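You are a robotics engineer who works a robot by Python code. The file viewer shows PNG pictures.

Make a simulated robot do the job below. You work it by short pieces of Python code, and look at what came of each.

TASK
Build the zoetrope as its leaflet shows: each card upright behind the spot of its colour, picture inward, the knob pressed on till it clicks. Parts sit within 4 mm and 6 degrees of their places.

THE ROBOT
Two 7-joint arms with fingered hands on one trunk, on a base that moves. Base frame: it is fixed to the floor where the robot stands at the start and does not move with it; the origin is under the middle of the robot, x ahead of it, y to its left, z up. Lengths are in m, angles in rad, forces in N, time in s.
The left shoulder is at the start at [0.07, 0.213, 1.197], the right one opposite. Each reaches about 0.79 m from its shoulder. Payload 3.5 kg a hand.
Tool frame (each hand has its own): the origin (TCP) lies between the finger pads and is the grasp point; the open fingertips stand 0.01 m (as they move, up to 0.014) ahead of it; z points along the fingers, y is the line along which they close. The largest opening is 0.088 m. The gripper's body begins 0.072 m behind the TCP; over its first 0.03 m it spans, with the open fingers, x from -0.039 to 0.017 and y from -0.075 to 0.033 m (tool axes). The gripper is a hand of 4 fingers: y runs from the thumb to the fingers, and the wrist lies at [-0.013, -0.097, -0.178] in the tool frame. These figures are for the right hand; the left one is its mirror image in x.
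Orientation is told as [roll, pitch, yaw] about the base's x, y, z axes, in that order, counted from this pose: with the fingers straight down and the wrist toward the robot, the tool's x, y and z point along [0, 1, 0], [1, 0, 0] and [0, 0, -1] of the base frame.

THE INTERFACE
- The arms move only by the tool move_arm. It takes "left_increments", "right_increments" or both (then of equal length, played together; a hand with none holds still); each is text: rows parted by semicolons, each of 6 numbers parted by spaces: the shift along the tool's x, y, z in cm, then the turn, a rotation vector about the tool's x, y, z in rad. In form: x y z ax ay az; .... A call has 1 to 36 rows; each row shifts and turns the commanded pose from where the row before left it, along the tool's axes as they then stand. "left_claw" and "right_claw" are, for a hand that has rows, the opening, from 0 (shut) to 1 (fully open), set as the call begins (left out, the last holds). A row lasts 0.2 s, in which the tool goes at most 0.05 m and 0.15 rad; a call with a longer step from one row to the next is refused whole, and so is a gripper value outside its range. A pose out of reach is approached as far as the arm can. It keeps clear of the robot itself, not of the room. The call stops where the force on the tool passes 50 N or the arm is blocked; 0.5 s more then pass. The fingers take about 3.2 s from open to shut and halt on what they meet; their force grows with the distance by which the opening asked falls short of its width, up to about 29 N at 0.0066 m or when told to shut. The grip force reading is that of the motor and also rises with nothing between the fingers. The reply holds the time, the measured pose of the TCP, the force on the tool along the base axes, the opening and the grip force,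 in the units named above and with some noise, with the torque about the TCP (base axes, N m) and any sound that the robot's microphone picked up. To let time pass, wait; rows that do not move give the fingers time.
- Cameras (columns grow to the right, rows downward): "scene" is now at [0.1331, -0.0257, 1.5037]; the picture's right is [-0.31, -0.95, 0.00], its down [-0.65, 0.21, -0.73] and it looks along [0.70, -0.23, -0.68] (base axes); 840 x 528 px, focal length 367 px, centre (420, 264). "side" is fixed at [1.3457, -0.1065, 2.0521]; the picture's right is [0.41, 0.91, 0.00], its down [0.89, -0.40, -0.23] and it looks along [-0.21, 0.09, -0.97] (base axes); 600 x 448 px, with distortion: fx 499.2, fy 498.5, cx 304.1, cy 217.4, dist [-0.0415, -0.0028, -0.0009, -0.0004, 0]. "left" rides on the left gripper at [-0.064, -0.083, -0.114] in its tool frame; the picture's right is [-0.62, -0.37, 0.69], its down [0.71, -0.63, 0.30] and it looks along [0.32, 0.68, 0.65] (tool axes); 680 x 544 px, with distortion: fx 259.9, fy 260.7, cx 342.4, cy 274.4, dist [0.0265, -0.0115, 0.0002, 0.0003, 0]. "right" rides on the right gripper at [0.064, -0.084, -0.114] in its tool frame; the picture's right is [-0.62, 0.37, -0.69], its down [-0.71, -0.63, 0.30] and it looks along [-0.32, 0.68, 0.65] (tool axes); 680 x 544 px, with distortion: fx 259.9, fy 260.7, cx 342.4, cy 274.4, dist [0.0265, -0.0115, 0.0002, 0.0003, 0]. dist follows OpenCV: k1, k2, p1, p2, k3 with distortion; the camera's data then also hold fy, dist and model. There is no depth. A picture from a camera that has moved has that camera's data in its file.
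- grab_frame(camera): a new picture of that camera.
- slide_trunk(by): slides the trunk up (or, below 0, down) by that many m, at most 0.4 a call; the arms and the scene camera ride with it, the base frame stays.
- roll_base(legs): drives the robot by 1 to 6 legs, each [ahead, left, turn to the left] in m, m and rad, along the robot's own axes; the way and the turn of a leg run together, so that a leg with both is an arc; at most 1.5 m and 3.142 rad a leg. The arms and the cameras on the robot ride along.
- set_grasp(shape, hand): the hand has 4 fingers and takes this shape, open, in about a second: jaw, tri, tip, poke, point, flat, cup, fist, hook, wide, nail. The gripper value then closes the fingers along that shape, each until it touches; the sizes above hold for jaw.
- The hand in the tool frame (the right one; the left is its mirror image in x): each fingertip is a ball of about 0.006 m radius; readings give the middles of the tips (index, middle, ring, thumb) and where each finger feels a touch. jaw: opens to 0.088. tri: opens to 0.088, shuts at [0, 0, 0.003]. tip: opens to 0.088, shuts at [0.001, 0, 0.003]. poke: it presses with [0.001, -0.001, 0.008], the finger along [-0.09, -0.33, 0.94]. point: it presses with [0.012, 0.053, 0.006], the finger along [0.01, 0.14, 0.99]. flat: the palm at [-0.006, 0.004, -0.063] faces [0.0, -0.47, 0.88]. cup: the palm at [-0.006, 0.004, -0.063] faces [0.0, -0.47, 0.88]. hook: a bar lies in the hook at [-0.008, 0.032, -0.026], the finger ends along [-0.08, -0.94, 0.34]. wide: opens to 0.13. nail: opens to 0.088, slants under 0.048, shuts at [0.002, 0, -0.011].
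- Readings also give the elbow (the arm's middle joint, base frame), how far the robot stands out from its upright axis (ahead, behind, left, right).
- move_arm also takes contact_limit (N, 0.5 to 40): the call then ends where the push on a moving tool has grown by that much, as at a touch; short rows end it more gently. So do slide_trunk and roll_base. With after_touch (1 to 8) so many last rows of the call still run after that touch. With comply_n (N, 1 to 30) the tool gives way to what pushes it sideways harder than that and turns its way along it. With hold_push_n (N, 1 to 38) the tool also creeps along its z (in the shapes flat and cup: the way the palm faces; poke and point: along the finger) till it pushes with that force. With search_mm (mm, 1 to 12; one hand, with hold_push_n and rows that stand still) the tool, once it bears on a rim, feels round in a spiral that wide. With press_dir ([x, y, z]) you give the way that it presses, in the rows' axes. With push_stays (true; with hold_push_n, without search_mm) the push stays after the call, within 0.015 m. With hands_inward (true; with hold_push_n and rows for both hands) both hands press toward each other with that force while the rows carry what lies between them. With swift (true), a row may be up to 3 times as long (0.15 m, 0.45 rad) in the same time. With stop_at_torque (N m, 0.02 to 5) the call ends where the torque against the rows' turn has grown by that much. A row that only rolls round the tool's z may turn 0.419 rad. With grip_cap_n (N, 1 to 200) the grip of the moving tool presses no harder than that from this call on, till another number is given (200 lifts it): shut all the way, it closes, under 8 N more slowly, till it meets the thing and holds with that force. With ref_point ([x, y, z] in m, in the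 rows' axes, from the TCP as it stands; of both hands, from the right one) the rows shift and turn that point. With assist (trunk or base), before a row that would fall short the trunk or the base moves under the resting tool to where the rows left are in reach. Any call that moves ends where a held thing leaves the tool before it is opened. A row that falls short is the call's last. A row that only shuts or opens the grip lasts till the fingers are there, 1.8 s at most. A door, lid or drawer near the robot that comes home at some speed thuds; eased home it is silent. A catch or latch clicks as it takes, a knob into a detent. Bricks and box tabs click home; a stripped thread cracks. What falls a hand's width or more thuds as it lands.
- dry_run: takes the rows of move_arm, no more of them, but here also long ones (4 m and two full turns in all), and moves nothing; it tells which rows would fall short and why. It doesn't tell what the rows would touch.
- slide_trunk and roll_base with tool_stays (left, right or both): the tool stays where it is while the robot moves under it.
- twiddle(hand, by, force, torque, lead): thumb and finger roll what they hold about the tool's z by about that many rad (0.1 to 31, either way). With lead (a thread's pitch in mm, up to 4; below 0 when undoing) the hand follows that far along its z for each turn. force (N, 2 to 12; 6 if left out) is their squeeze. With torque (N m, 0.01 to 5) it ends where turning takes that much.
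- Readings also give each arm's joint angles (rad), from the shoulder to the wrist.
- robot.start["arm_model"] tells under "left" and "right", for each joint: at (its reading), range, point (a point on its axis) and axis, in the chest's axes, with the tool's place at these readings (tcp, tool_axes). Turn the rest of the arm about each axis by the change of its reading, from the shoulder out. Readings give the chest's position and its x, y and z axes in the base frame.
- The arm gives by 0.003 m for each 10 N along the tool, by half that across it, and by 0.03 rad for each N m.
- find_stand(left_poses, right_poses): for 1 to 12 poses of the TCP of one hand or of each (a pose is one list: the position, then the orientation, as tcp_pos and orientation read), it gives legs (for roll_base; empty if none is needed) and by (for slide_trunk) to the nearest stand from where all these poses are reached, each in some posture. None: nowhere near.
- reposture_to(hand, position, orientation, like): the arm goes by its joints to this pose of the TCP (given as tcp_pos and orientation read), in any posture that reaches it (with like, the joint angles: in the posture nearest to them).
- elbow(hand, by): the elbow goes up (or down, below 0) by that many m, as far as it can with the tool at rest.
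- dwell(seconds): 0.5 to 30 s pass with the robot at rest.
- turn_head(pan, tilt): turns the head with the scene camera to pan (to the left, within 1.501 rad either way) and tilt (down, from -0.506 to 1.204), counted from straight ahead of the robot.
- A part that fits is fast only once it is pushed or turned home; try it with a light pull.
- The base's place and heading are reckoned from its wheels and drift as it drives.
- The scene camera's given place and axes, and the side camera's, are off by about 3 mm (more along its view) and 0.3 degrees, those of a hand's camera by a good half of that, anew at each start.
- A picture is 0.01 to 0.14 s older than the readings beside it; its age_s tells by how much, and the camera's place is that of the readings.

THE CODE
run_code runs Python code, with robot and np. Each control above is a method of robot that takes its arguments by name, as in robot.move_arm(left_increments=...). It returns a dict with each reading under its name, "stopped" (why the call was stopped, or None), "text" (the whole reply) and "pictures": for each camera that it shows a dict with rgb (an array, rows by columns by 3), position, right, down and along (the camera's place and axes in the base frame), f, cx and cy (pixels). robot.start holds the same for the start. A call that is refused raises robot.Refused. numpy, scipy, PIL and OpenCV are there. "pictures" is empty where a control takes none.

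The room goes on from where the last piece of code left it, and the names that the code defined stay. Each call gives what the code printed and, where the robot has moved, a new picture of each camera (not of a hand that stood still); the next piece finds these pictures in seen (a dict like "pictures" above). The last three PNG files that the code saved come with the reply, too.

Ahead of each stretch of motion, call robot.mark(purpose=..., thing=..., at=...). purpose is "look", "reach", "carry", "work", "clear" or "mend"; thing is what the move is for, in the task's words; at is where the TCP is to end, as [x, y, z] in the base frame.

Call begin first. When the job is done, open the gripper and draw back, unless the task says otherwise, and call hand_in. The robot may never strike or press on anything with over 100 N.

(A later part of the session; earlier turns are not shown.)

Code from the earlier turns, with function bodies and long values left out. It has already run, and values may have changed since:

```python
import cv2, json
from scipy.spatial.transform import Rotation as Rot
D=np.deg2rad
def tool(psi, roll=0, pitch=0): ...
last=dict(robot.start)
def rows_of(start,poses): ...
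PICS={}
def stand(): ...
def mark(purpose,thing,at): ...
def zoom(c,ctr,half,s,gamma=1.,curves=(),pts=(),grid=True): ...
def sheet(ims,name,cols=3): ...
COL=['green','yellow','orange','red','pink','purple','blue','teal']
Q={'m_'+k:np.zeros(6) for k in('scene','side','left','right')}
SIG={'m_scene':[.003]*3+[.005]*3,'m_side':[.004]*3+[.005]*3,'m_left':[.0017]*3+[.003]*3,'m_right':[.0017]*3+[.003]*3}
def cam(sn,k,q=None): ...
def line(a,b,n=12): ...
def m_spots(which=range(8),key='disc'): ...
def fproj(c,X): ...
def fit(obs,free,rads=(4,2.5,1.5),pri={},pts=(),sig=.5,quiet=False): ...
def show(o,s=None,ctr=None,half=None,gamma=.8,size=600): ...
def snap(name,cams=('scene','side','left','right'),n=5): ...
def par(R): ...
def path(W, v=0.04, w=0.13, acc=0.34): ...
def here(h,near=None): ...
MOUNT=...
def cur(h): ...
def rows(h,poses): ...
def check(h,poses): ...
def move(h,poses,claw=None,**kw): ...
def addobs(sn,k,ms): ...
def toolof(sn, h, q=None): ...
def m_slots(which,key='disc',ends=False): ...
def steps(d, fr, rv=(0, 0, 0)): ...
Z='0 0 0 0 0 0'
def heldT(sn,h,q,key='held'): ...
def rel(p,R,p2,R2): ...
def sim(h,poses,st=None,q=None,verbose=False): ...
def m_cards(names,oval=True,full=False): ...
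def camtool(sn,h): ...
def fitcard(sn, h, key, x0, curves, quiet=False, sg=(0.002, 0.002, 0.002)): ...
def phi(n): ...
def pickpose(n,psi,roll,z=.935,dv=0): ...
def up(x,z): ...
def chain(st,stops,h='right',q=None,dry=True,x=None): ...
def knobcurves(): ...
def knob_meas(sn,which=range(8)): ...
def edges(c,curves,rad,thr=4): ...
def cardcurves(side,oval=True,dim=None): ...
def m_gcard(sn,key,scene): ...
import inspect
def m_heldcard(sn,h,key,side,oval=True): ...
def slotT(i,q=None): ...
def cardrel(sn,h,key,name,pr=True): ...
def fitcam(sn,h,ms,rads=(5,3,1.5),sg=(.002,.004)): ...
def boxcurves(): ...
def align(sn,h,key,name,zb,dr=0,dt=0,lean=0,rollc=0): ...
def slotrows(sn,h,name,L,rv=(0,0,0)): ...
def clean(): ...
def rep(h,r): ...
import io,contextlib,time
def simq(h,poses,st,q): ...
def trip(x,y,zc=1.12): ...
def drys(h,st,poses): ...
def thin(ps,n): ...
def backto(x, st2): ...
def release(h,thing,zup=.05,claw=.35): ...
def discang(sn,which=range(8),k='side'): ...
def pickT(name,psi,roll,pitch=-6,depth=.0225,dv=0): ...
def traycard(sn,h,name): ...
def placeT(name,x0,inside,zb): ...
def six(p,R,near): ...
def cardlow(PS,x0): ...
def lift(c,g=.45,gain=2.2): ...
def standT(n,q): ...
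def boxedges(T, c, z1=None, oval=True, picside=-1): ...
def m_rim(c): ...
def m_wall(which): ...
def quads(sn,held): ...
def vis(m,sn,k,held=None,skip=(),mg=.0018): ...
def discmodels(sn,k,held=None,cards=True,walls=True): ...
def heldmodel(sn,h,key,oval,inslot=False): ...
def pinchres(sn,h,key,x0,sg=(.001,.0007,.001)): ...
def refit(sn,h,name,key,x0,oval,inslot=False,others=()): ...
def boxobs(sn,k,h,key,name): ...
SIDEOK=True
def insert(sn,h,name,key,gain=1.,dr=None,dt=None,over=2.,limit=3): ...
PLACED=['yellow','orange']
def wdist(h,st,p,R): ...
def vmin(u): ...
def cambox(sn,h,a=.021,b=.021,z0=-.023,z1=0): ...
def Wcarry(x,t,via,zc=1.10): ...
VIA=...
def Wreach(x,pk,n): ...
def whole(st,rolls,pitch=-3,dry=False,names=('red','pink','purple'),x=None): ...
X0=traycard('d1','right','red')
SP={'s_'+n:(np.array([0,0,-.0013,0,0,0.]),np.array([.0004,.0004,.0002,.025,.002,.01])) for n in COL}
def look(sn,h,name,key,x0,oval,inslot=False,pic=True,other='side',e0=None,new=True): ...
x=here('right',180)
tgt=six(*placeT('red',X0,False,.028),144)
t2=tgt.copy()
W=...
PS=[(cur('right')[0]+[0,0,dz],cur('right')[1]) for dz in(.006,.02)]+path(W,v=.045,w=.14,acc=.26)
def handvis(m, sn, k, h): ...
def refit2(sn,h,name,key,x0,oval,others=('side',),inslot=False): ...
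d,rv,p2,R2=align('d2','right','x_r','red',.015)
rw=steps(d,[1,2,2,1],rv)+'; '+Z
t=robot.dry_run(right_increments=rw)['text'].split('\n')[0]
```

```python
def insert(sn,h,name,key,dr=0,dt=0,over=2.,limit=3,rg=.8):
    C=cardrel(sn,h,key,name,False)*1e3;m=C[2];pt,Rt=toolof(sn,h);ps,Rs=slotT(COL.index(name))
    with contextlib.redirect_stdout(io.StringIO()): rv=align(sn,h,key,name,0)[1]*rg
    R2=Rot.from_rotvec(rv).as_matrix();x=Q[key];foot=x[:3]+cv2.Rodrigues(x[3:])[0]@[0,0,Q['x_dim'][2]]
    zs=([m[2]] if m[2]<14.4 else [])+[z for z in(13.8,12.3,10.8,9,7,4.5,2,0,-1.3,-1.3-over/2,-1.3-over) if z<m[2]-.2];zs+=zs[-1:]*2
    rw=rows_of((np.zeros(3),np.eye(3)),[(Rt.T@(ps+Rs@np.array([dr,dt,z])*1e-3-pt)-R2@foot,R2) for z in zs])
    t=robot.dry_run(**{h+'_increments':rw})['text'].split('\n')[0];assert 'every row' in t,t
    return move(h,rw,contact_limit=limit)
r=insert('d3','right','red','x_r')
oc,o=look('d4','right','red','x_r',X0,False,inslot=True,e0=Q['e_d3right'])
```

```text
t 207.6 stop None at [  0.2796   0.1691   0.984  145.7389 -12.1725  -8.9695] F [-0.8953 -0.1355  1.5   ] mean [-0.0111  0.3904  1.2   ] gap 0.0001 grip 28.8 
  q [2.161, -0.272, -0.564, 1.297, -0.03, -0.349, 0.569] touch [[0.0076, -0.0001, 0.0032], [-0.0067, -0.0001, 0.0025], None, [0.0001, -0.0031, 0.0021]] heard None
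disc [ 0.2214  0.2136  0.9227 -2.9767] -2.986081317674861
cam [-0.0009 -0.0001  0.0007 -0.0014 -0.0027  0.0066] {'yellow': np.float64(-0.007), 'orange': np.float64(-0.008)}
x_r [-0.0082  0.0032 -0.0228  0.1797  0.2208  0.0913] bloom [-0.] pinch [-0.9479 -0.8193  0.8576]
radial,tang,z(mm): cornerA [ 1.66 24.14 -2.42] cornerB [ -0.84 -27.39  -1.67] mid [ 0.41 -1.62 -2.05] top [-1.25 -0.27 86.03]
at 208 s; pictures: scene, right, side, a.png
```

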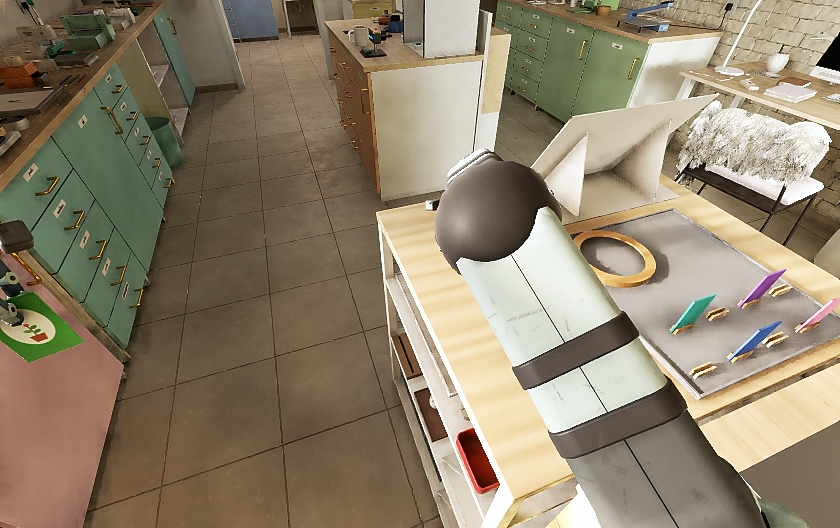

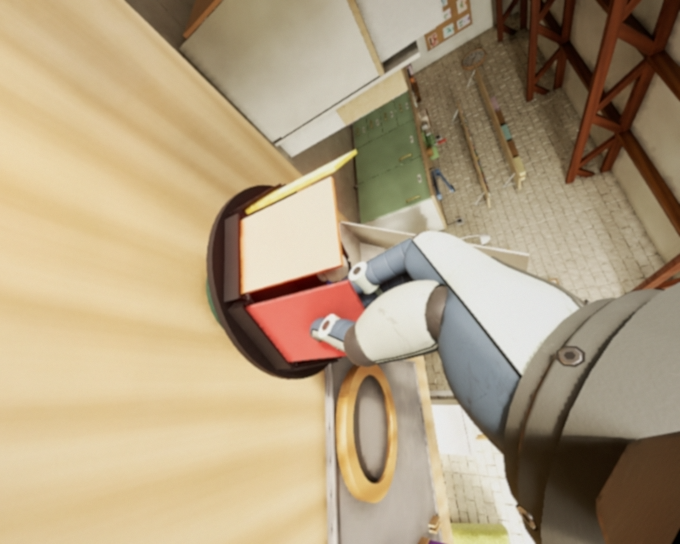

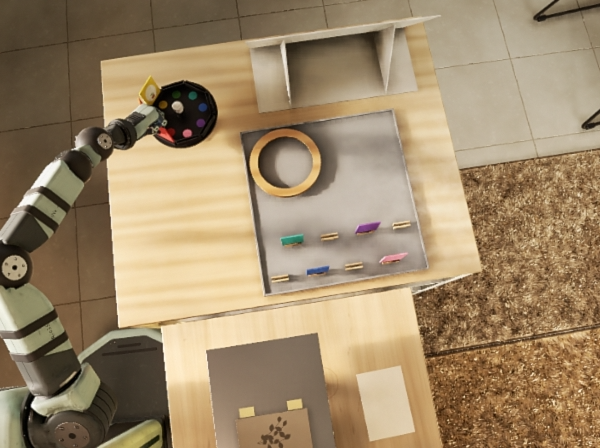

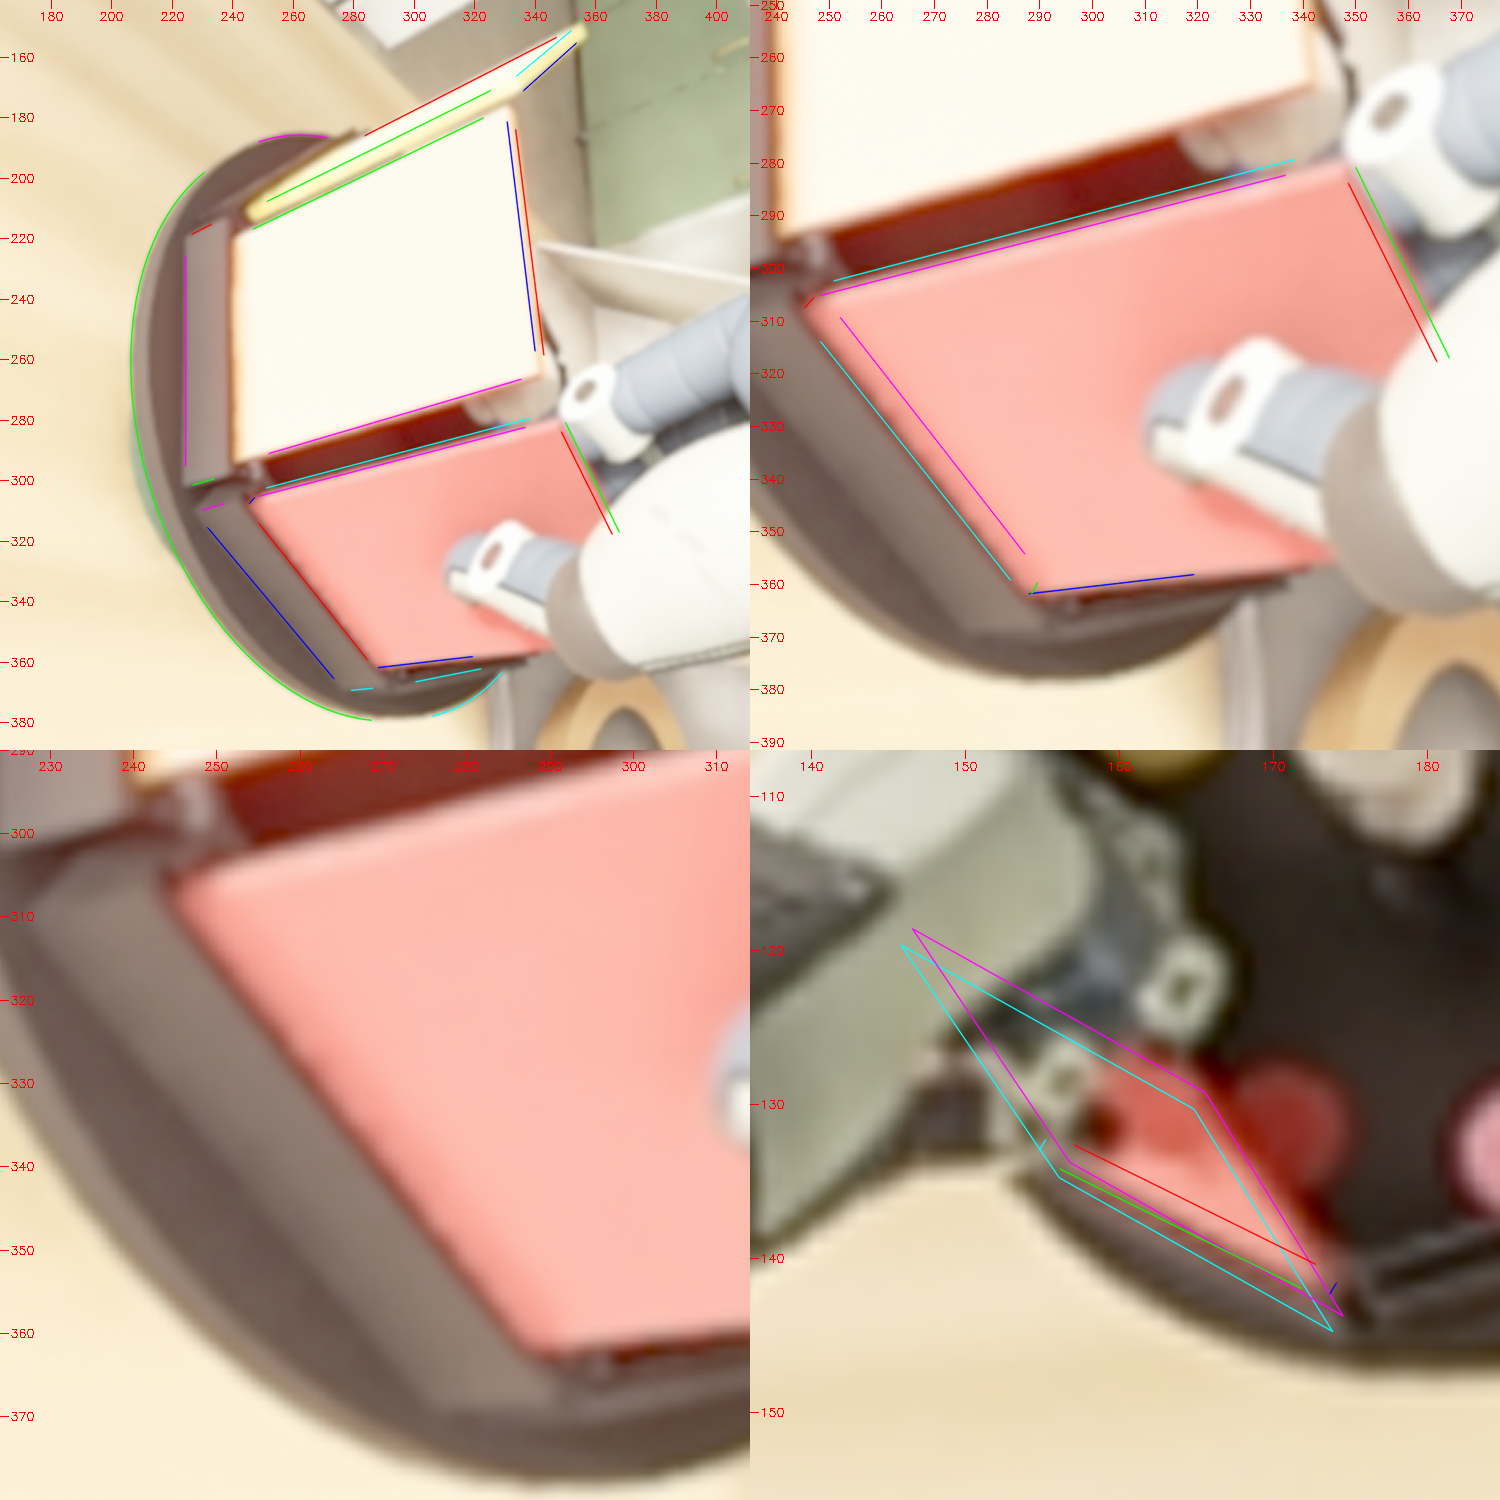

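```python
PLACED=['yellow','orange','red'];Q['s_red']=np.array([0,0,-.0013,0,0,0])
p2,R2=pickT('pink',180,-37,-5,depth=.022,dv=-.004);pk=six(p2,R2,180);hv=six(p2-R2[:,2]*.055+[0,0,0],R2,180);hv[0]=pk[0]+.0005;print(pk,hv)
x=here('right',144)+[0,0,.055,0,0,0]
P1=path([x,up(x,1.10),hv+[-.02,-.09,.12,-3,0,0],hv],v=.045,w=.14)
x0=np.array([-.016,0.002,-.0145,.13,D(37),0]);t=six(*placeT('pink',x0,False,0),180)
al=[(x[:3],tool(*x[3:]))]+P1+[(p2,R2)];P2=path(Wcarry(pk,t,VIA['pink']),.045,.14)
q=sim('right',al);q=sim('right',P2,q=q,verbose=True);print(drys('right',stand(),thin(al,18)+thin(P2,18)))
for p,R in P1: print(np.round(p,3),np.round(par(R)),np.round(p+R@MOUNT['right'][0],3))
```

```text
[  0.6467   0.6574   0.9311 181.05   -37.      -5.    ] [  0.6472   0.6245   0.9749 181.05   -37.      -5.    ]
rows 19 err 0.0002 margin 0.15 wd 0.564 leaflet [0.643 0.439 0.377 0.233 0.233] q [ 2.5   1.31 -0.94  0.6  -0.74 -0.34 -1.15] elbow [0.838 0.31  1.153]
[ 2.6   1.2  -1.17  0.69 -0.83 -0.26 -1.05] [0.661 0.636 0.582 0.494 0.494] [0.647 0.651 0.965]
[ 2.65  1.06 -1.31  0.88 -0.88 -0.15 -1.04] [0.656 0.635 0.581 0.486 0.486] [0.647 0.636 0.991]
[ 2.69  0.88 -1.41  1.1  -0.92 -0.09 -1.04] [0.655 0.637 0.582 0.476 0.476] [0.645 0.609 1.027]
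[ 2.67  0.72 -1.42  1.28 -0.93 -0.04 -1.04] [0.651 0.623 0.567 0.454 0.454] [0.627 0.575 1.05 ]
[ 2.65  0.59 -1.38  1.42 -0.92 -0.01 -1.03] [0.647 0.601 0.544 0.426 0.426] [0.601 0.542 1.065]
[ 2.62  0.47 -1.33  1.52 -0.89  0.03 -1.  ] [0.644 0.576 0.519 0.396 0.396] [0.572 0.509 1.075]
[ 2.59  0.36 -1.28  1.59 -0.85  0.05 -0.95] [0.643 0.551 0.492 0.365 0.365] [0.541 0.477 1.082]
[ 2.57  0.26 -1.22  1.64 -0.81  0.07 -0.88] [0.644 0.528 0.466 0.333 0.333] [0.51  0.445 1.089]
[ 2.54  0.17 -1.15  1.67 -0.77  0.08 -0.81] [0.646 0.506 0.443 0.302 0.302] [0.48  0.413 1.094]
[ 2.52  0.08 -1.09  1.68 -0.72  0.08 -0.72] [0.65  0.487 0.422 0.271 0.271] [0.449 0.381 1.098]
[ 2.49 -0.   -1.03  1.67 -0.67  0.08 -0.63] [0.654 0.471 0.404 0.245 0.245] [0.418 0.349 1.101]
[ 2.46 -0.07 -0.97  1.64 -0.62  0.06 -0.53] [0.657 0.458 0.389 0.224 0.224] [0.386 0.316 1.102]
[ 2.43 -0.13 -0.91  1.59 -0.57  0.04 -0.44] [0.659 0.447 0.378 0.211 0.211] [0.355 0.284 1.102]
[ 2.39 -0.18 -0.86  1.52 -0.51  0.01 -0.34] [0.658 0.439 0.37  0.208 0.208] [0.324 0.252 1.098]
[ 2.33 -0.22 -0.81  1.46 -0.45  0.   -0.27] [0.652 0.429 0.364 0.215 0.215] [0.297 0.223 1.08 ]
[ 2.25 -0.23 -0.78  1.5  -0.4   0.1  -0.26] [0.639 0.416 0.355 0.228 0.228] [0.296 0.222 1.035]
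[ 2.2  -0.22 -0.76  1.51 -0.37  0.17 -0.25] [0.629 0.409 0.352 0.238 0.238] [0.296 0.222 1.005]
[ 2.17 -0.22 -0.75  1.52 -0.35  0.2  -0.24] [0.623 0.406 0.351 0.243 0.243] [0.296 0.222 0.989]
rows 18 err 0.0002 margin 0.17 wd 0.465 leaflet [0.623 0.406 0.351 0.208 0.208] q [ 2.17 -0.22 -0.75  1.52 -0.35  0.2  -0.24] elbow [ 0.618 -0.02   1.268]
every row is in reach
[0.282 0.172 1.053] [146. -12.  -9.] [0.318 0.046 1.137]
[0.297 0.188 1.071] [147. -13.  -9.] [0.335 0.062 1.154]
[0.325 0.217 1.085] [150. -15.  -8.] [0.367 0.091 1.165]
[0.355 0.248 1.092] [153. -18.  -8.] [0.4   0.121 1.169]
[0.384 0.279 1.095] [155. -20.  -8.] [0.434 0.152 1.17 ]
[0.414 0.31  1.097] [158. -22.  -7.] [0.467 0.183 1.169]
[0.443 0.341 1.098] [161. -24.  -7.] [0.502 0.215 1.166]
[0.473 0.372 1.097] [164. -26.  -7.] [0.536 0.246 1.162]
[0.501 0.404 1.094] [166. -28.  -6.] [0.569 0.279 1.156]
[0.529 0.436 1.089] [169. -30.  -6.] [0.602 0.312 1.148]
[0.556 0.468 1.081] [172. -32.  -6.] [0.633 0.346 1.137]
[0.581 0.501 1.07 ] [174. -33.  -6.] [0.663 0.38  1.123]
[0.604 0.534 1.054] [176. -35.  -5.] [0.69  0.415 1.105]
[0.623 0.566 1.033] [178. -36.  -5.] [0.713 0.449 1.082]
[0.638 0.596 1.007] [180. -37.  -5.] [0.731 0.481 1.054]
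[0.645 0.616 0.986] [-179.  -37.   -5.] [0.739 0.501 1.033]
[0.647 0.624 0.975] [-179.  -37.   -5.] [0.742 0.511 1.022]
at 208 s; pictures: scene, side
```

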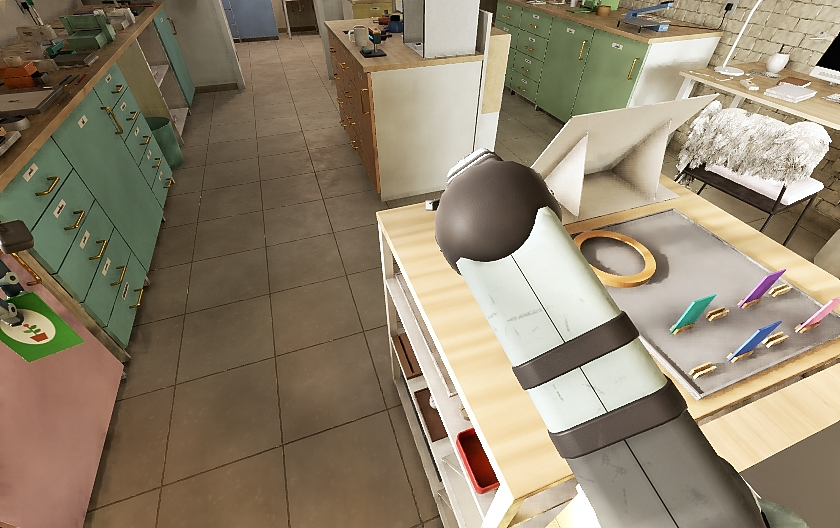

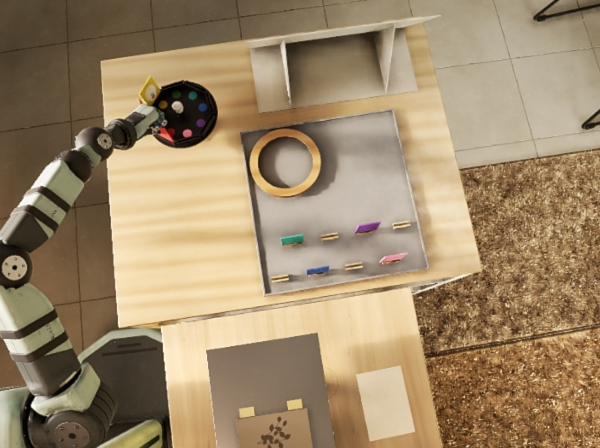

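```python
def go(h,PS,**kw):
    rw=PS if isinstance(PS,str) else rows(h,PS);t=robot.dry_run(**{h+'_increments':rw})['text'].split('\n')[0];assert 'every row' in t,t
    return move(h,rw,**kw)
release('right','red card',zup=.055)
snap('d5',('scene','side','right'))
x=here('right',144);P1=path([x,up(x,1.10),hv+[-.01,-.09,.12,-3,0,0],hv],v=.045,w=.14)
mark('reach','pink card',p2);r=go('right',P1)
snap('p0',('scene','side','right'))
o2=fitcam('p0','right',[m_cards(['blue','purple','pink'],oval=False)],rads=(4,3,1.5),sg=(.002,.003))
print(toolof('p0','right')[0]);od=discang('p0',[0,4,5,6,7])
sheet([show(o2,size=750),show(od,size=750,half=50)],'a.png',2)
```

```text
t 210.7 stop None at [  0.2814   0.1688   1.04   145.7389 -12.1725  -8.9695] F [-0.3672  0.2125 -0.2   ] mean None gap 0.0306 grip 0.0 
  q [2.257, -0.262, -0.574, 1.264, -0.065, -0.459, 0.525] touch None heard None
t 215.3 stop None at [   0.646     0.6239    0.976  -178.5092  -36.9818   -4.5922] F [-0.1416 -0.2448 -0.5   ] mean None gap 0.0306 grip 0.1 
  q [2.688, 1.023, -1.306, 1.004, -0.85, -0.143, -1.107] touch None heard None
p0/right:44,0.18
e_p0right [ 0.0002  0.0004 -0.0016  0.0002  0.0015  0.0015] +- [0.0004 0.0003 0.0003 0.0016 0.0021 0.0019]
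[0.6479 0.6226 0.9743]
disc [ 0.2215  0.2138  0.9227 -2.9822] was -2.976739587455496
at 215 s; pictures: scene, right, side, a.png
```

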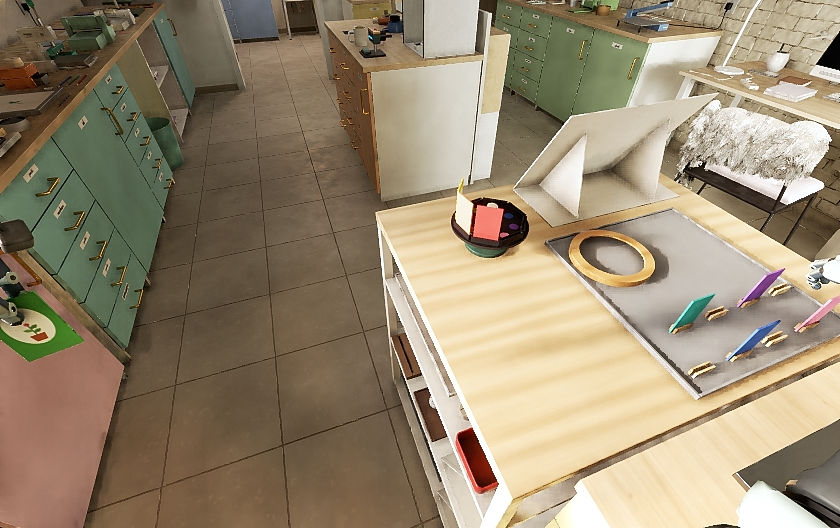

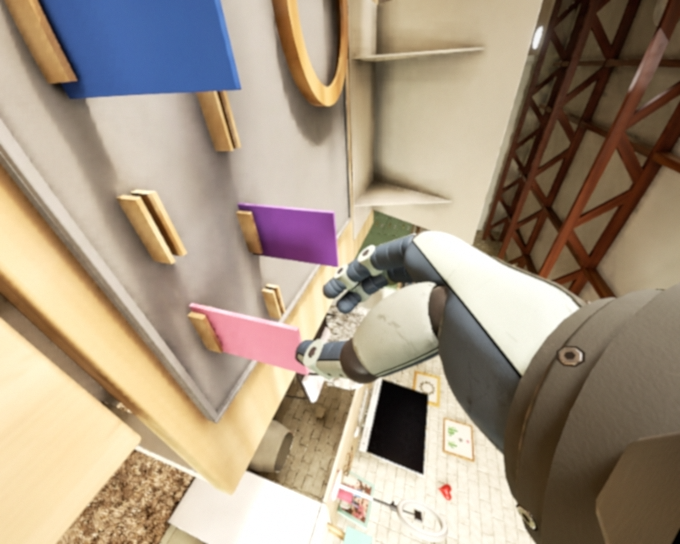

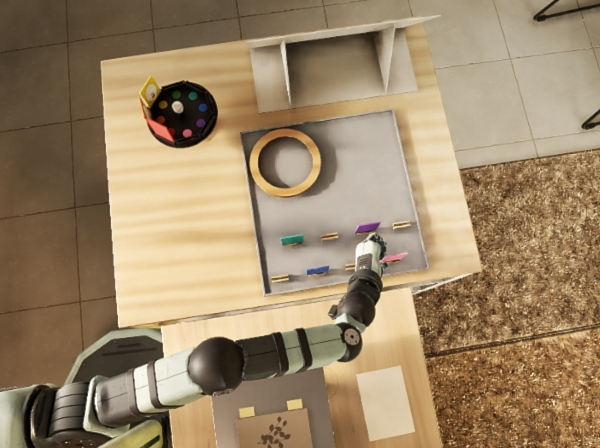

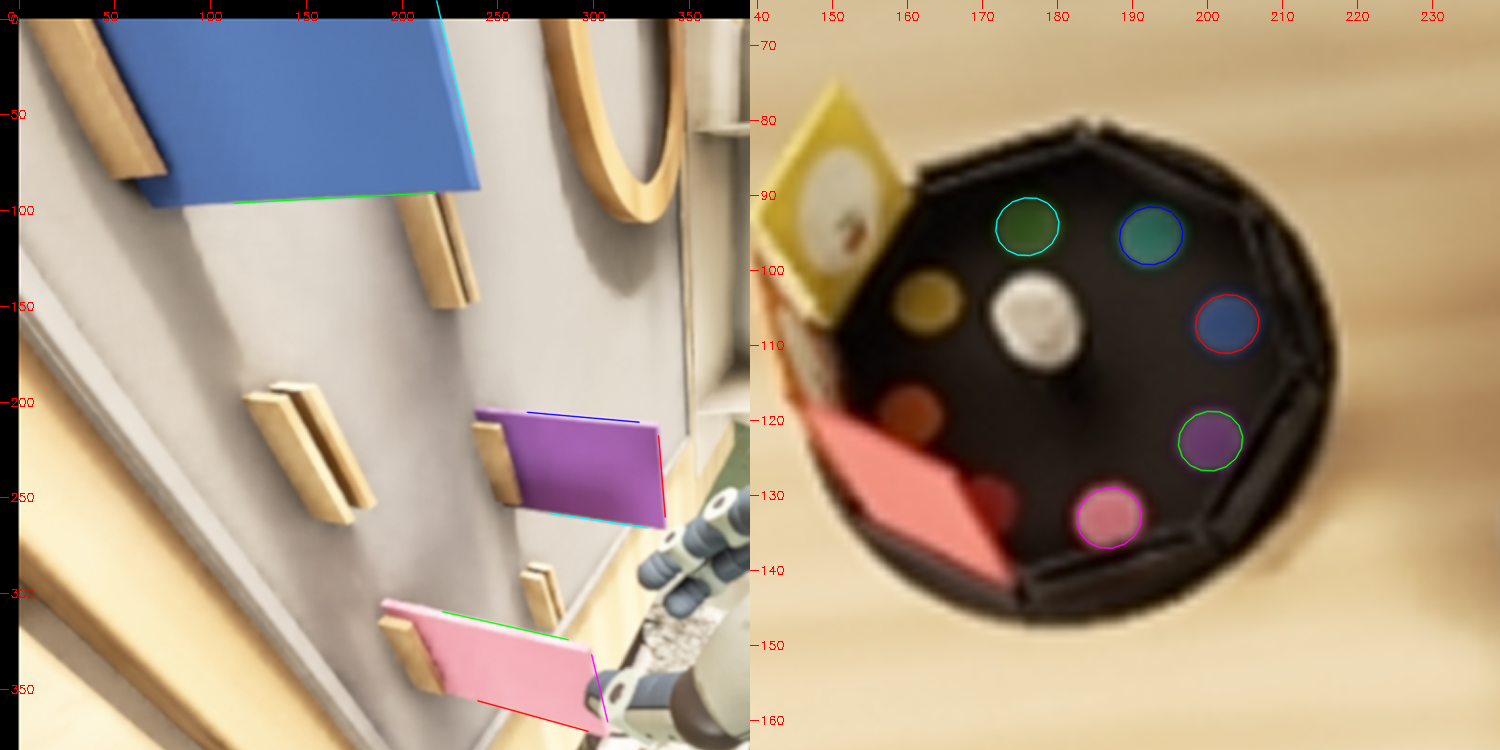

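```python
def pick(sn0,sn1,name,p2,R2,names,h='right'):
    global X0
    d,rv=rel(*toolof(sn0,h),p2,R2);r=go(h,steps(d,[1.5,3,3,2,1],rv))
    snap(sn1,('scene',h))
    o2=fitcam(sn1,h,[vis(m_cards(names,oval=False,full=True),sn1,h)],rads=(4,3,1.5),sg=(.002,.003))
    e=rel(*toolof(sn1,h),p2,R2);X0=traycard(sn1,h,name);print('left',np.round(e[0]*1e3,1),e[1],'X0',X0)
    if abs(e[0][1])<.0025 and np.linalg.norm(e[0])<.006: r=move(h,Z,claw=0);print(r[h+'_fingertips'])
    else: print('NOT PINCHED')
    sheet([show(o2,size=750)],'a.png')
pick('p0','p1','pink',p2,R2,['purple','pink'])
x=here('right',180);tgt=six(*placeT('pink',X0,False,.028),189);t2=tgt.copy();t2[:3]+=slotT(4)[1]@[0,.002,0];print(tgt)
W=[up(x,x[2]+.02),x+[0,-.012,.05,0,-1,0],x+[0,-.07,.135,0,-1,0],[.45,.38,1.10,185,-37,-5],up(t2,1.10)+np.r_[slotT(4)[1]@[.003,.004,0],0,0,0],up(t2,1.04),t2]
PS=[(cur('right')[0]+[0,0,dz],cur('right')[1]) for dz in(.006,.02)]+path(W,v=.045,w=.14,acc=.26)
check('right',PS);cardlow(PS,X0)
```

```text
t 216.8 stop None at [   0.6442    0.6594    0.93   -179.4268  -36.9583   -5.1651] F [-0.2575 -0.5863  0.2   ] mean None gap 0.0306 grip 0.0 
  q [2.527, 1.297, -0.981, 0.627, -0.745, -0.323, -1.14] touch None heard None
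p1/right:52,0.26
e_p1right [ 0.0008 -0.0003 -0.0016 -0.0011  0.0002  0.0013] +- [0.0003 0.0004 0.0005 0.0023 0.0025 0.002 ]
left [-0.1 -0.1 -3. ] [ 0.0002 -0.0018 -0.0041] X0 [-0.0166 -0.0008 -0.0161  0.0857  0.6433  0.0244]
t 219.1 stop None at [   0.6445    0.6593    0.9295 -179.4268  -36.9583   -5.1651] F [ 0.5412 -0.4765 -0.8   ] mean [0.152  0.0509 0.07  ] gap 0.0 grip 29.1 
  q [2.527, 1.297, -0.983, 0.628, -0.747, -0.321, -1.14] touch [[0.0077, 0.0021, 0.0022], [-0.0066, 0.0022, 0.0031], None, [-0.0005, -0.0013, 0.0016]] heard None
[[0.0069, 0.0042, 0.0033], [-0.0067, 0.0048, 0.0028], [-0.0209, -0.0065, -0.0514], [0.0009, -0.0043, 0.0026]]
[  0.2939   0.2214   1.0161 188.8518 -36.8736  -5.1798]
rows 21 err 0.0002 margin 0.20 wd 0.476 leaflet [0.628 0.406 0.346 0.205 0.205] q [ 2.22 -0.2  -0.74  1.45 -0.37  0.05 -0.28] elbow [ 0.628 -0.011  1.281]
every row is in reach
[0.644 0.659 0.936] [-179.  -37.   -5.] [0.646 0.689 0.87 ] [0.647 0.637 0.87 ]
[0.644 0.659 0.95 ] [-179.  -37.   -5.] [0.646 0.689 0.884] [0.647 0.637 0.884]
[0.644 0.655 0.96 ] [-179.  -37.   -5.] [0.646 0.685 0.895] [0.647 0.633 0.894]
[0.644 0.645 0.98 ] [-179.  -38.   -5.] [0.646 0.675 0.915] [0.647 0.624 0.914]
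[0.644 0.627 1.008] [-179.  -38.   -5.] [0.646 0.658 0.943] [0.647 0.607 0.943]
[0.639 0.601 1.041] [-179.  -38.   -5.] [0.641 0.631 0.976] [0.642 0.58  0.975]
[0.618 0.568 1.059] [-179.  -38.   -5.] [0.62  0.599 0.994] [0.621 0.547 0.994]
[0.593 0.536 1.071] [-178.  -38.   -5.] [0.594 0.566 1.006] [0.596 0.515 1.005]
[0.565 0.504 1.079] [-178.  -38.   -5.] [0.566 0.534 1.014] [0.568 0.483 1.013]
[0.536 0.473 1.084] [-177.  -37.   -5.] [0.537 0.503 1.019] [0.54  0.451 1.019]
[0.507 0.441 1.089] [-176.  -37.   -5.] [0.507 0.472 1.024] [0.511 0.42  1.023]
[0.477 0.41  1.093] [-176.  -37.   -5.] [0.477 0.44  1.028] [0.482 0.389 1.028]
[0.448 0.38  1.096] [-175.  -37.   -5.] [0.447 0.409 1.031] [0.452 0.358 1.031]
[0.418 0.349 1.099] [-174.  -37.   -5.] [0.417 0.379 1.033] [0.422 0.327 1.033]
[0.388 0.318 1.1  ] [-173.  -37.   -5.] [0.386 0.348 1.035] [0.393 0.297 1.034]
[0.357 0.288 1.1  ] [-173.  -37.   -5.] [0.355 0.318 1.034] [0.362 0.267 1.034]
[0.327 0.258 1.096] [-172.  -37.   -5.] [0.325 0.288 1.031] [0.332 0.236 1.031]
[0.299 0.23  1.081] [-171.  -37.   -5.] [0.296 0.259 1.016] [0.304 0.208 1.016]
[0.294 0.224 1.05 ] [-171.  -37.   -5.] [0.292 0.254 0.984] [0.3   0.203 0.984]
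[0.294 0.223 1.027] [-171.  -37.   -5.] [0.291 0.253 0.962] [0.299 0.202 0.962]
[0.294 0.223 1.016] [-171.  -37.   -5.] [0.291 0.253 0.951] [0.299 0.202 0.951]
at 219 s; pictures: scene, right, side, a.png
```

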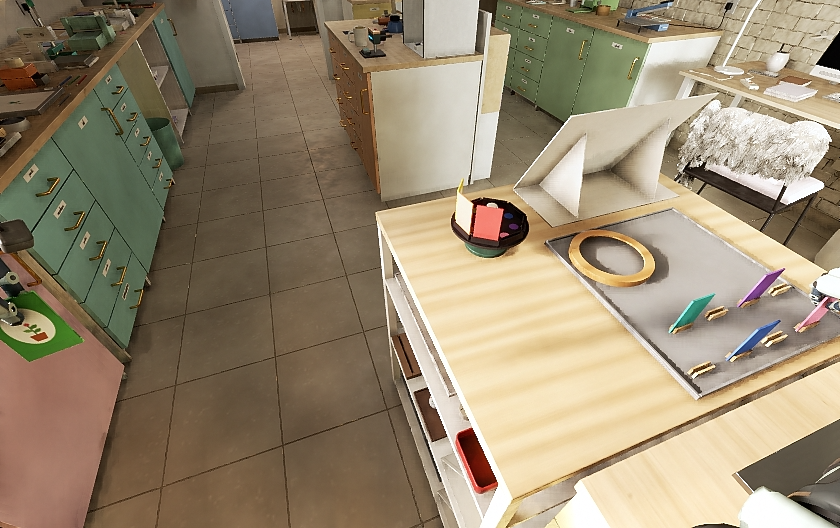

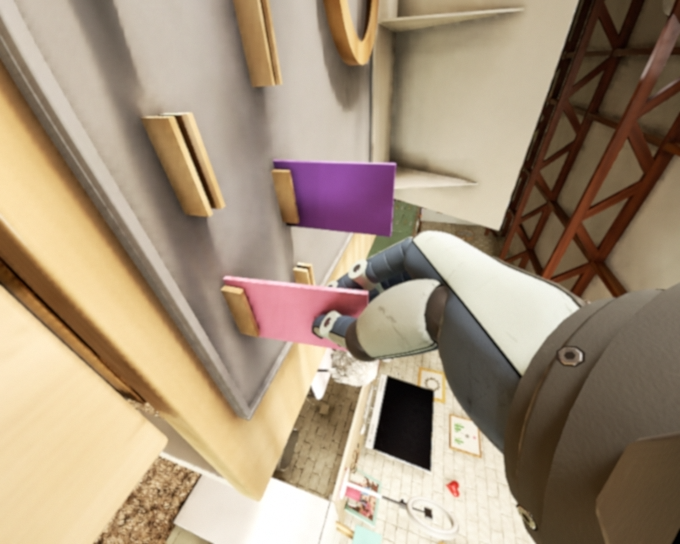

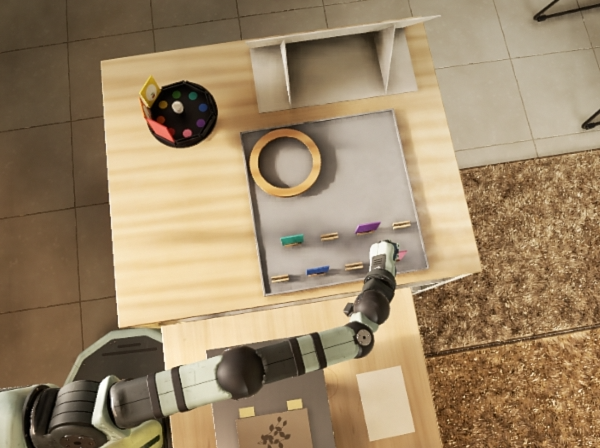

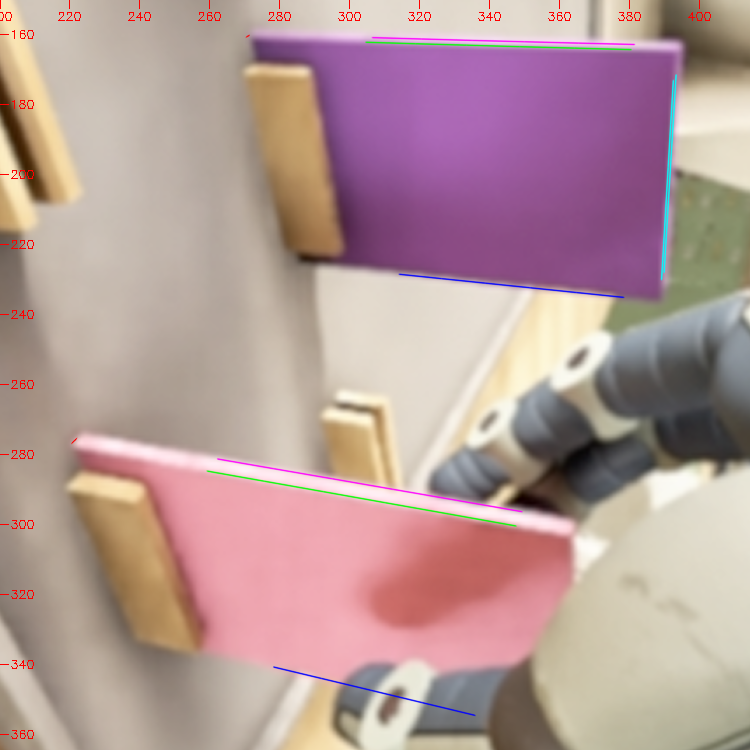

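```python
THUMB={'right':np.array([[305,332],[314,315],[330,308],[353,314],[370,297],[410,276],[440,274],[440,360],[372,372],[345,362],[337,351],[314,347]],np.float32)}
THUMB['left']=(THUMB['right']*[-1,1]+[685,4]).astype(np.float32)
def runs(ok,m=3):
    i=0;o=[]
    while i<len(ok):
        e=i
        while e<len(ok) and ok[e]: e+=1
        if e-i>=m: o.append((i,e))
        i=e+1
    return o
def allcurves(side,oval,b=0,inslot=False):
    CW,CT,CH,o0,o1,o2=Q['x_dim'];zb=CH-(.018 if inslot else .004)
    o=[line([side*(CW+b),CT+b,.004],[side*(CW+b),CT+b,zb],16),line([side*CW,-CT,.004],[side*CW,-CT,zb],16),line([side*CW*.9,CT+b,-b],[-side*CW*.3,CT+b,-b],16),line([side*CW*.9,-CT,0],[-side*CW*.3,-CT,0],12),line([-side*(CW+b),-CT-b,.02],[-side*(CW+b),-CT-b,zb],20)]
    if not inslot: o.append(line([-CW*.9,-CT-b,CH+b],[CW*.9,-CT-b,CH+b],24))
    if oval:
        a=np.linspace(-2.,1.1,24);o.append(np.c_[-side*o0*np.sin(a),0*a-CT,o2+o1*np.cos(a)])
    return o
def keepcurves(sn,h,x,oval,inslot):
    side=1 if h=='right' else -1;c=camtool(sn,h);R=cv2.Rodrigues(np.array(x[3:],float))[0];K=[];cv=allcurves(side,oval,0,inslot);uvs=[fproj(c,C@R.T+x[:3]) for C in cv]
    for j,uv in enumerate(uvs):
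        if j==3:
            t=uv[-1]-uv[0];t/=np.linalg.norm(t)
            if abs((uvs[2][0]-uv[0])@[t[1],-t[0]])<1.8: continue
        K+=[(j,a,b) for a,b in runs([cv2.pointPolygonTest(THUMB[h],(float(a),float(b)),False)<0 for a,b in uv])]
    return lambda b=0:(lambda cv:[cv[j][a:e] for j,a,e in K])(allcurves(side,oval,b,inslot))
def heldmodel(sn,h,key,oval,inslot=False):
    kc=keepcurves(sn,h,Q[key],oval,inslot)
    def f(q,c):
        p,R=heldT(sn,h,q,key);return [C@R.T+p for C in kc(q['x_b'][0])]
    return f
s=inspect.getsource(look).replace("fitcard(sn,h,key,x0,cv,quiet=True)","fitcard(sn,h,key,x0,keepcurves(sn,h,x0,oval,inslot)(),quiet=True)");LOOKSRC=s;exec(s)
mark('carry','pink card',tgt[:3]-[0,0,.029]);r=go('right',PS)
oc,o=look('p2','right','pink','x_k',X0,False)
```

```text
t 224.5 stop None at [   0.2936    0.2205    1.0178 -171.2996  -36.6571   -5.5025] F [-0.9596 -0.6702 -0.8   ] mean None gap 0.0 grip 28.9 
  q [2.253, -0.19, -0.709, 1.484, -0.349, 0.063, -0.311] touch [[0.0082, 0.0005, 0.0028], [-0.0083, 0.0013, 0.0019], None, [0.0, -0.0017, 0.0027]] heard None
disc [ 0.2217  0.2138  0.9227 -2.978 ] -2.9822071706964626
cam [ 0.0001 -0.0005 -0.0012  0.0025 -0.0006  0.001 ] {'yellow': np.float64(-0.034), 'orange': np.float64(-0.007), 'red': np.float64(-0.046)}
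x_k [-0.0162  0.0034 -0.0178  0.154   0.6179  0.038 ] bloom [0.0001] pinch [-0.9714 -2.3169  1.5317]
radial,tang,z(mm): cornerA [ 1.48 25.38 29.58] cornerB [ -0.47 -26.17  28.37] mid [ 0.51 -0.4  28.98] top [ -4.28  -2.28 116.93]
at 224 s; pictures: scene, right, side, a.png
```

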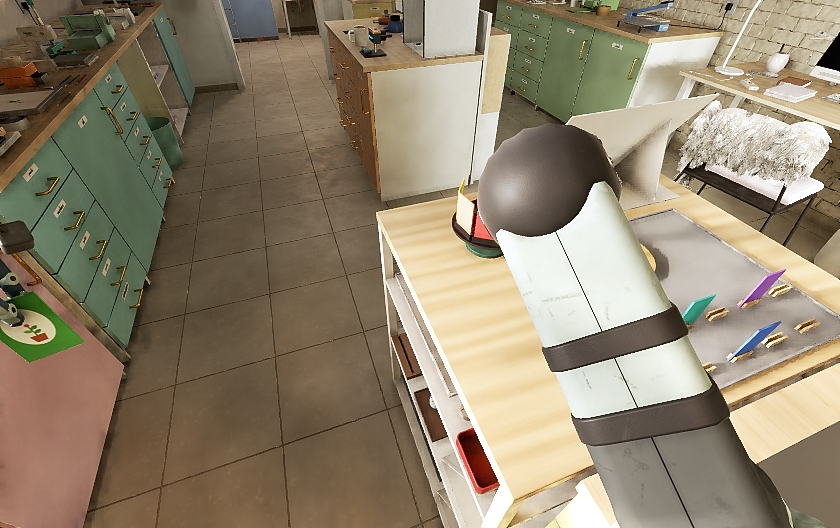

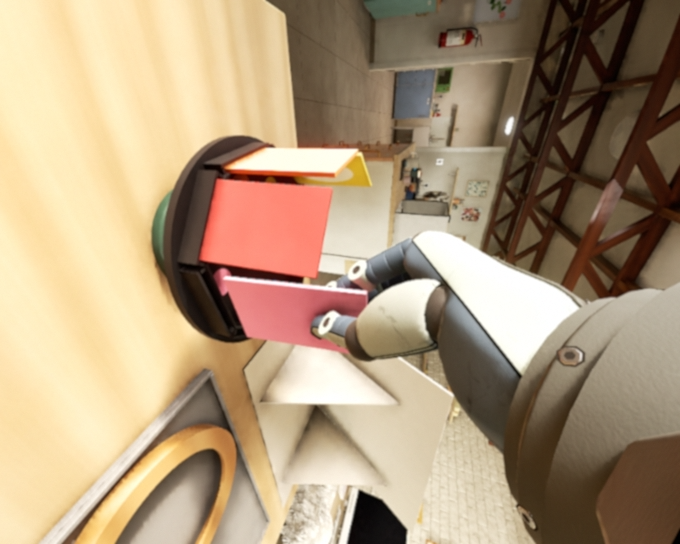

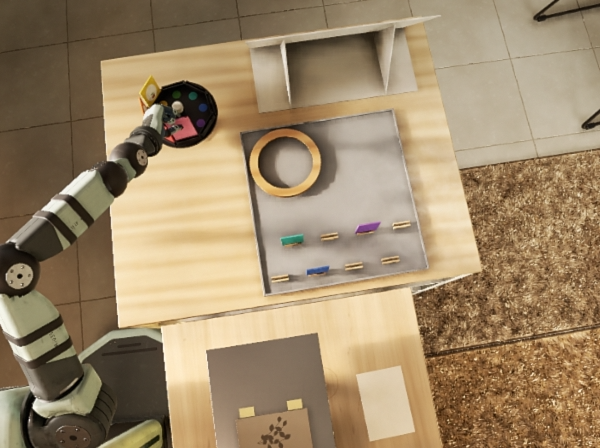

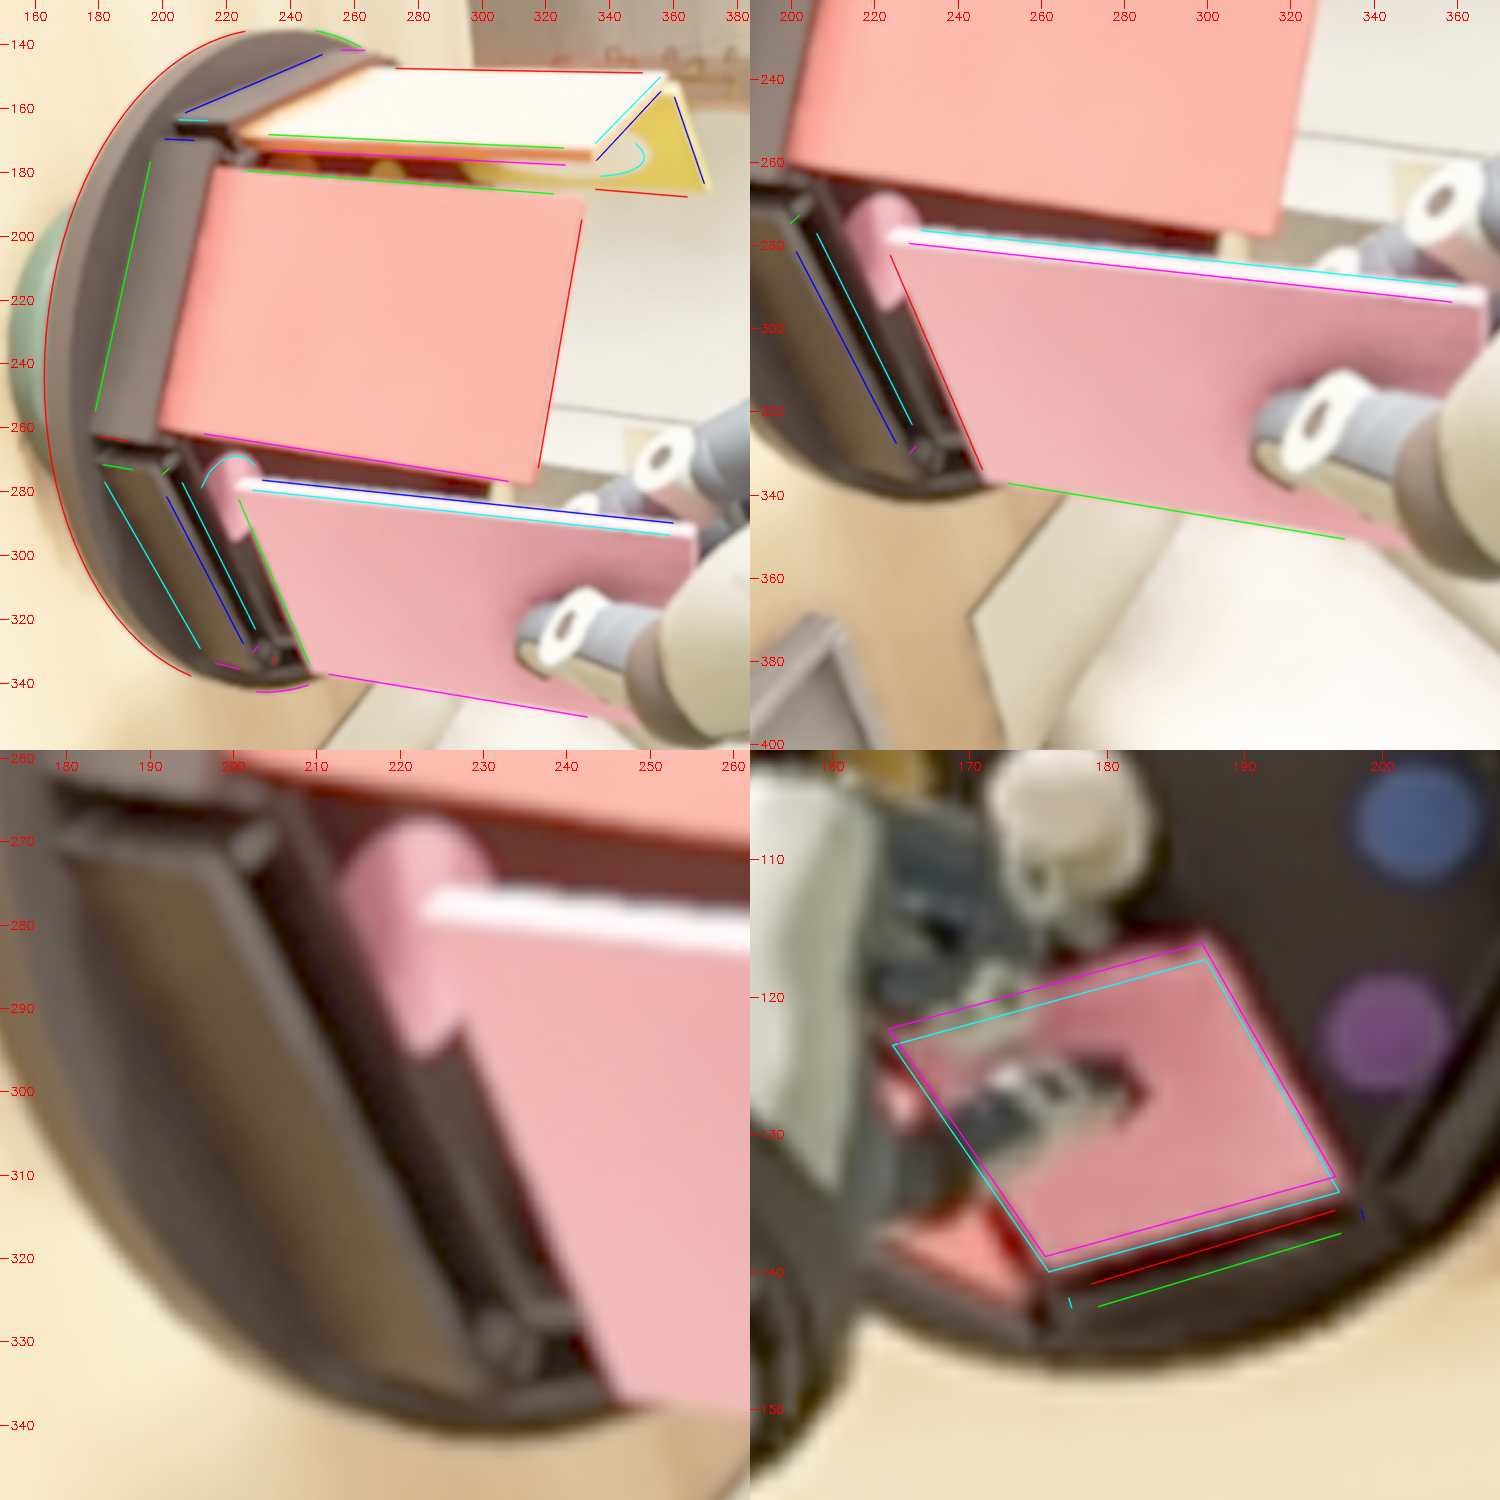

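```python
def pinchres(sn,h,key,x0,sg=(.001,.0007,.001)):
    t=np.array(PICS[sn]['r'][h+'_fingertips']);Pn=np.array([0,(t[:2,1].mean()+t[3,1])/2,.002]);a0=cv2.Rodrigues(np.array(x0[3:],float))[0].T@(Pn-x0[:3]);a0[1]=0
    return lambda q:(cv2.Rodrigues(q[key][3:])[0].T@(Pn-q[key][:3])-a0)/sg
print(last['right_fingertips'])
oo=refit2('p2','right','pink','x_k',X0,False)
d,rv,p2,R2=align('p2','right','x_k','pink',.015)
r=go('right',steps(d,[1,2,2,1],rv)+'; '+Z)
oc,o=look('p3','right','pink','x_k',X0,False,e0=Q['e_p2right'])
oo=refit2('p3','right','pink','x_k',X0,False)
```

```text
[[0.0081, 0.0045, 0.0029], [-0.0086, 0.004, 0.0032], [-0.0211, -0.0042, -0.0553], [-0.0001, -0.005, 0.0028]]
p2/right:74,0.10 p2/side:28,0.14
x_k [-0.0165  0.004  -0.017   0.1569  0.6191  0.0396] +- [0.0004 0.0003 0.0004 0.0056 0.0058 0.005 ]
x_b [0.0001] +- [0.0001]
pinch [-0.2962 -1.6683  1.0671]
radial,tang,z(mm): cornerA [ 1.08 25.96 29.14] cornerB [ -1.   -25.58  27.99] mid [ 0.04  0.19 28.56] top [ -4.94  -1.57 116.5 ]
d [ 7.09 -4.81 11.06] rv [-0.069  0.022  0.003] to [0.2972 0.2226 1.0021] [-171.3256  -35.5005   -9.5126]
t 225.9 stop None at [   0.2976    0.2254    1.0046 -170.954   -35.6422   -9.0372] F [ 0.7795 -0.2059 -0.2   ] mean None gap 0.0 grip 29.1 
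  q [2.239, -0.166, -0.723, 1.531, -0.405, 0.185, -0.342] touch [[0.0066, 0.0015, 0.0037], [-0.008, 0.0016, 0.0018], None, [0.0001, -0.0012, 0.003]] heard None
disc [ 0.2218  0.2137  0.9227 -2.9776] -2.97795592307421
cam [-0.0009 -0.0011 -0.0016  0.0022 -0.003   0.0041] {'yellow': np.float64(-0.011), 'orange': np.float64(-0.003), 'red': np.float64(-0.051)}
x_k [-0.0164  0.0038 -0.0172  0.1561  0.6179  0.0363] bloom [0.0001] pinch [-0.4439 -1.4571  1.1337]
radial,tang,z(mm): cornerA [ 0.02 27.24 15.92] cornerB [  0.49 -24.36  15.72] mid [ 0.25  1.44 15.82] top [ -0.84   1.09 103.91]
p3/right:72,0.10 p3/side:26,0.09
x_k [-0.0163  0.0037 -0.0174  0.1546  0.617   0.0363] +- [0.0003 0.0003 0.0004 0.0054 0.0057 0.0052]
x_b [0.0001] +- [0.0001]
pinch [-0.6059 -1.2136  1.1918]
radial,tang,z(mm): cornerA [ 0.09 27.13 16.  ] cornerB [  0.58 -24.46  15.76] mid [ 0.34  1.33 15.88] top [ -0.63   0.91 103.97]
at 226 s; pictures: scene, right, side, a.png
```

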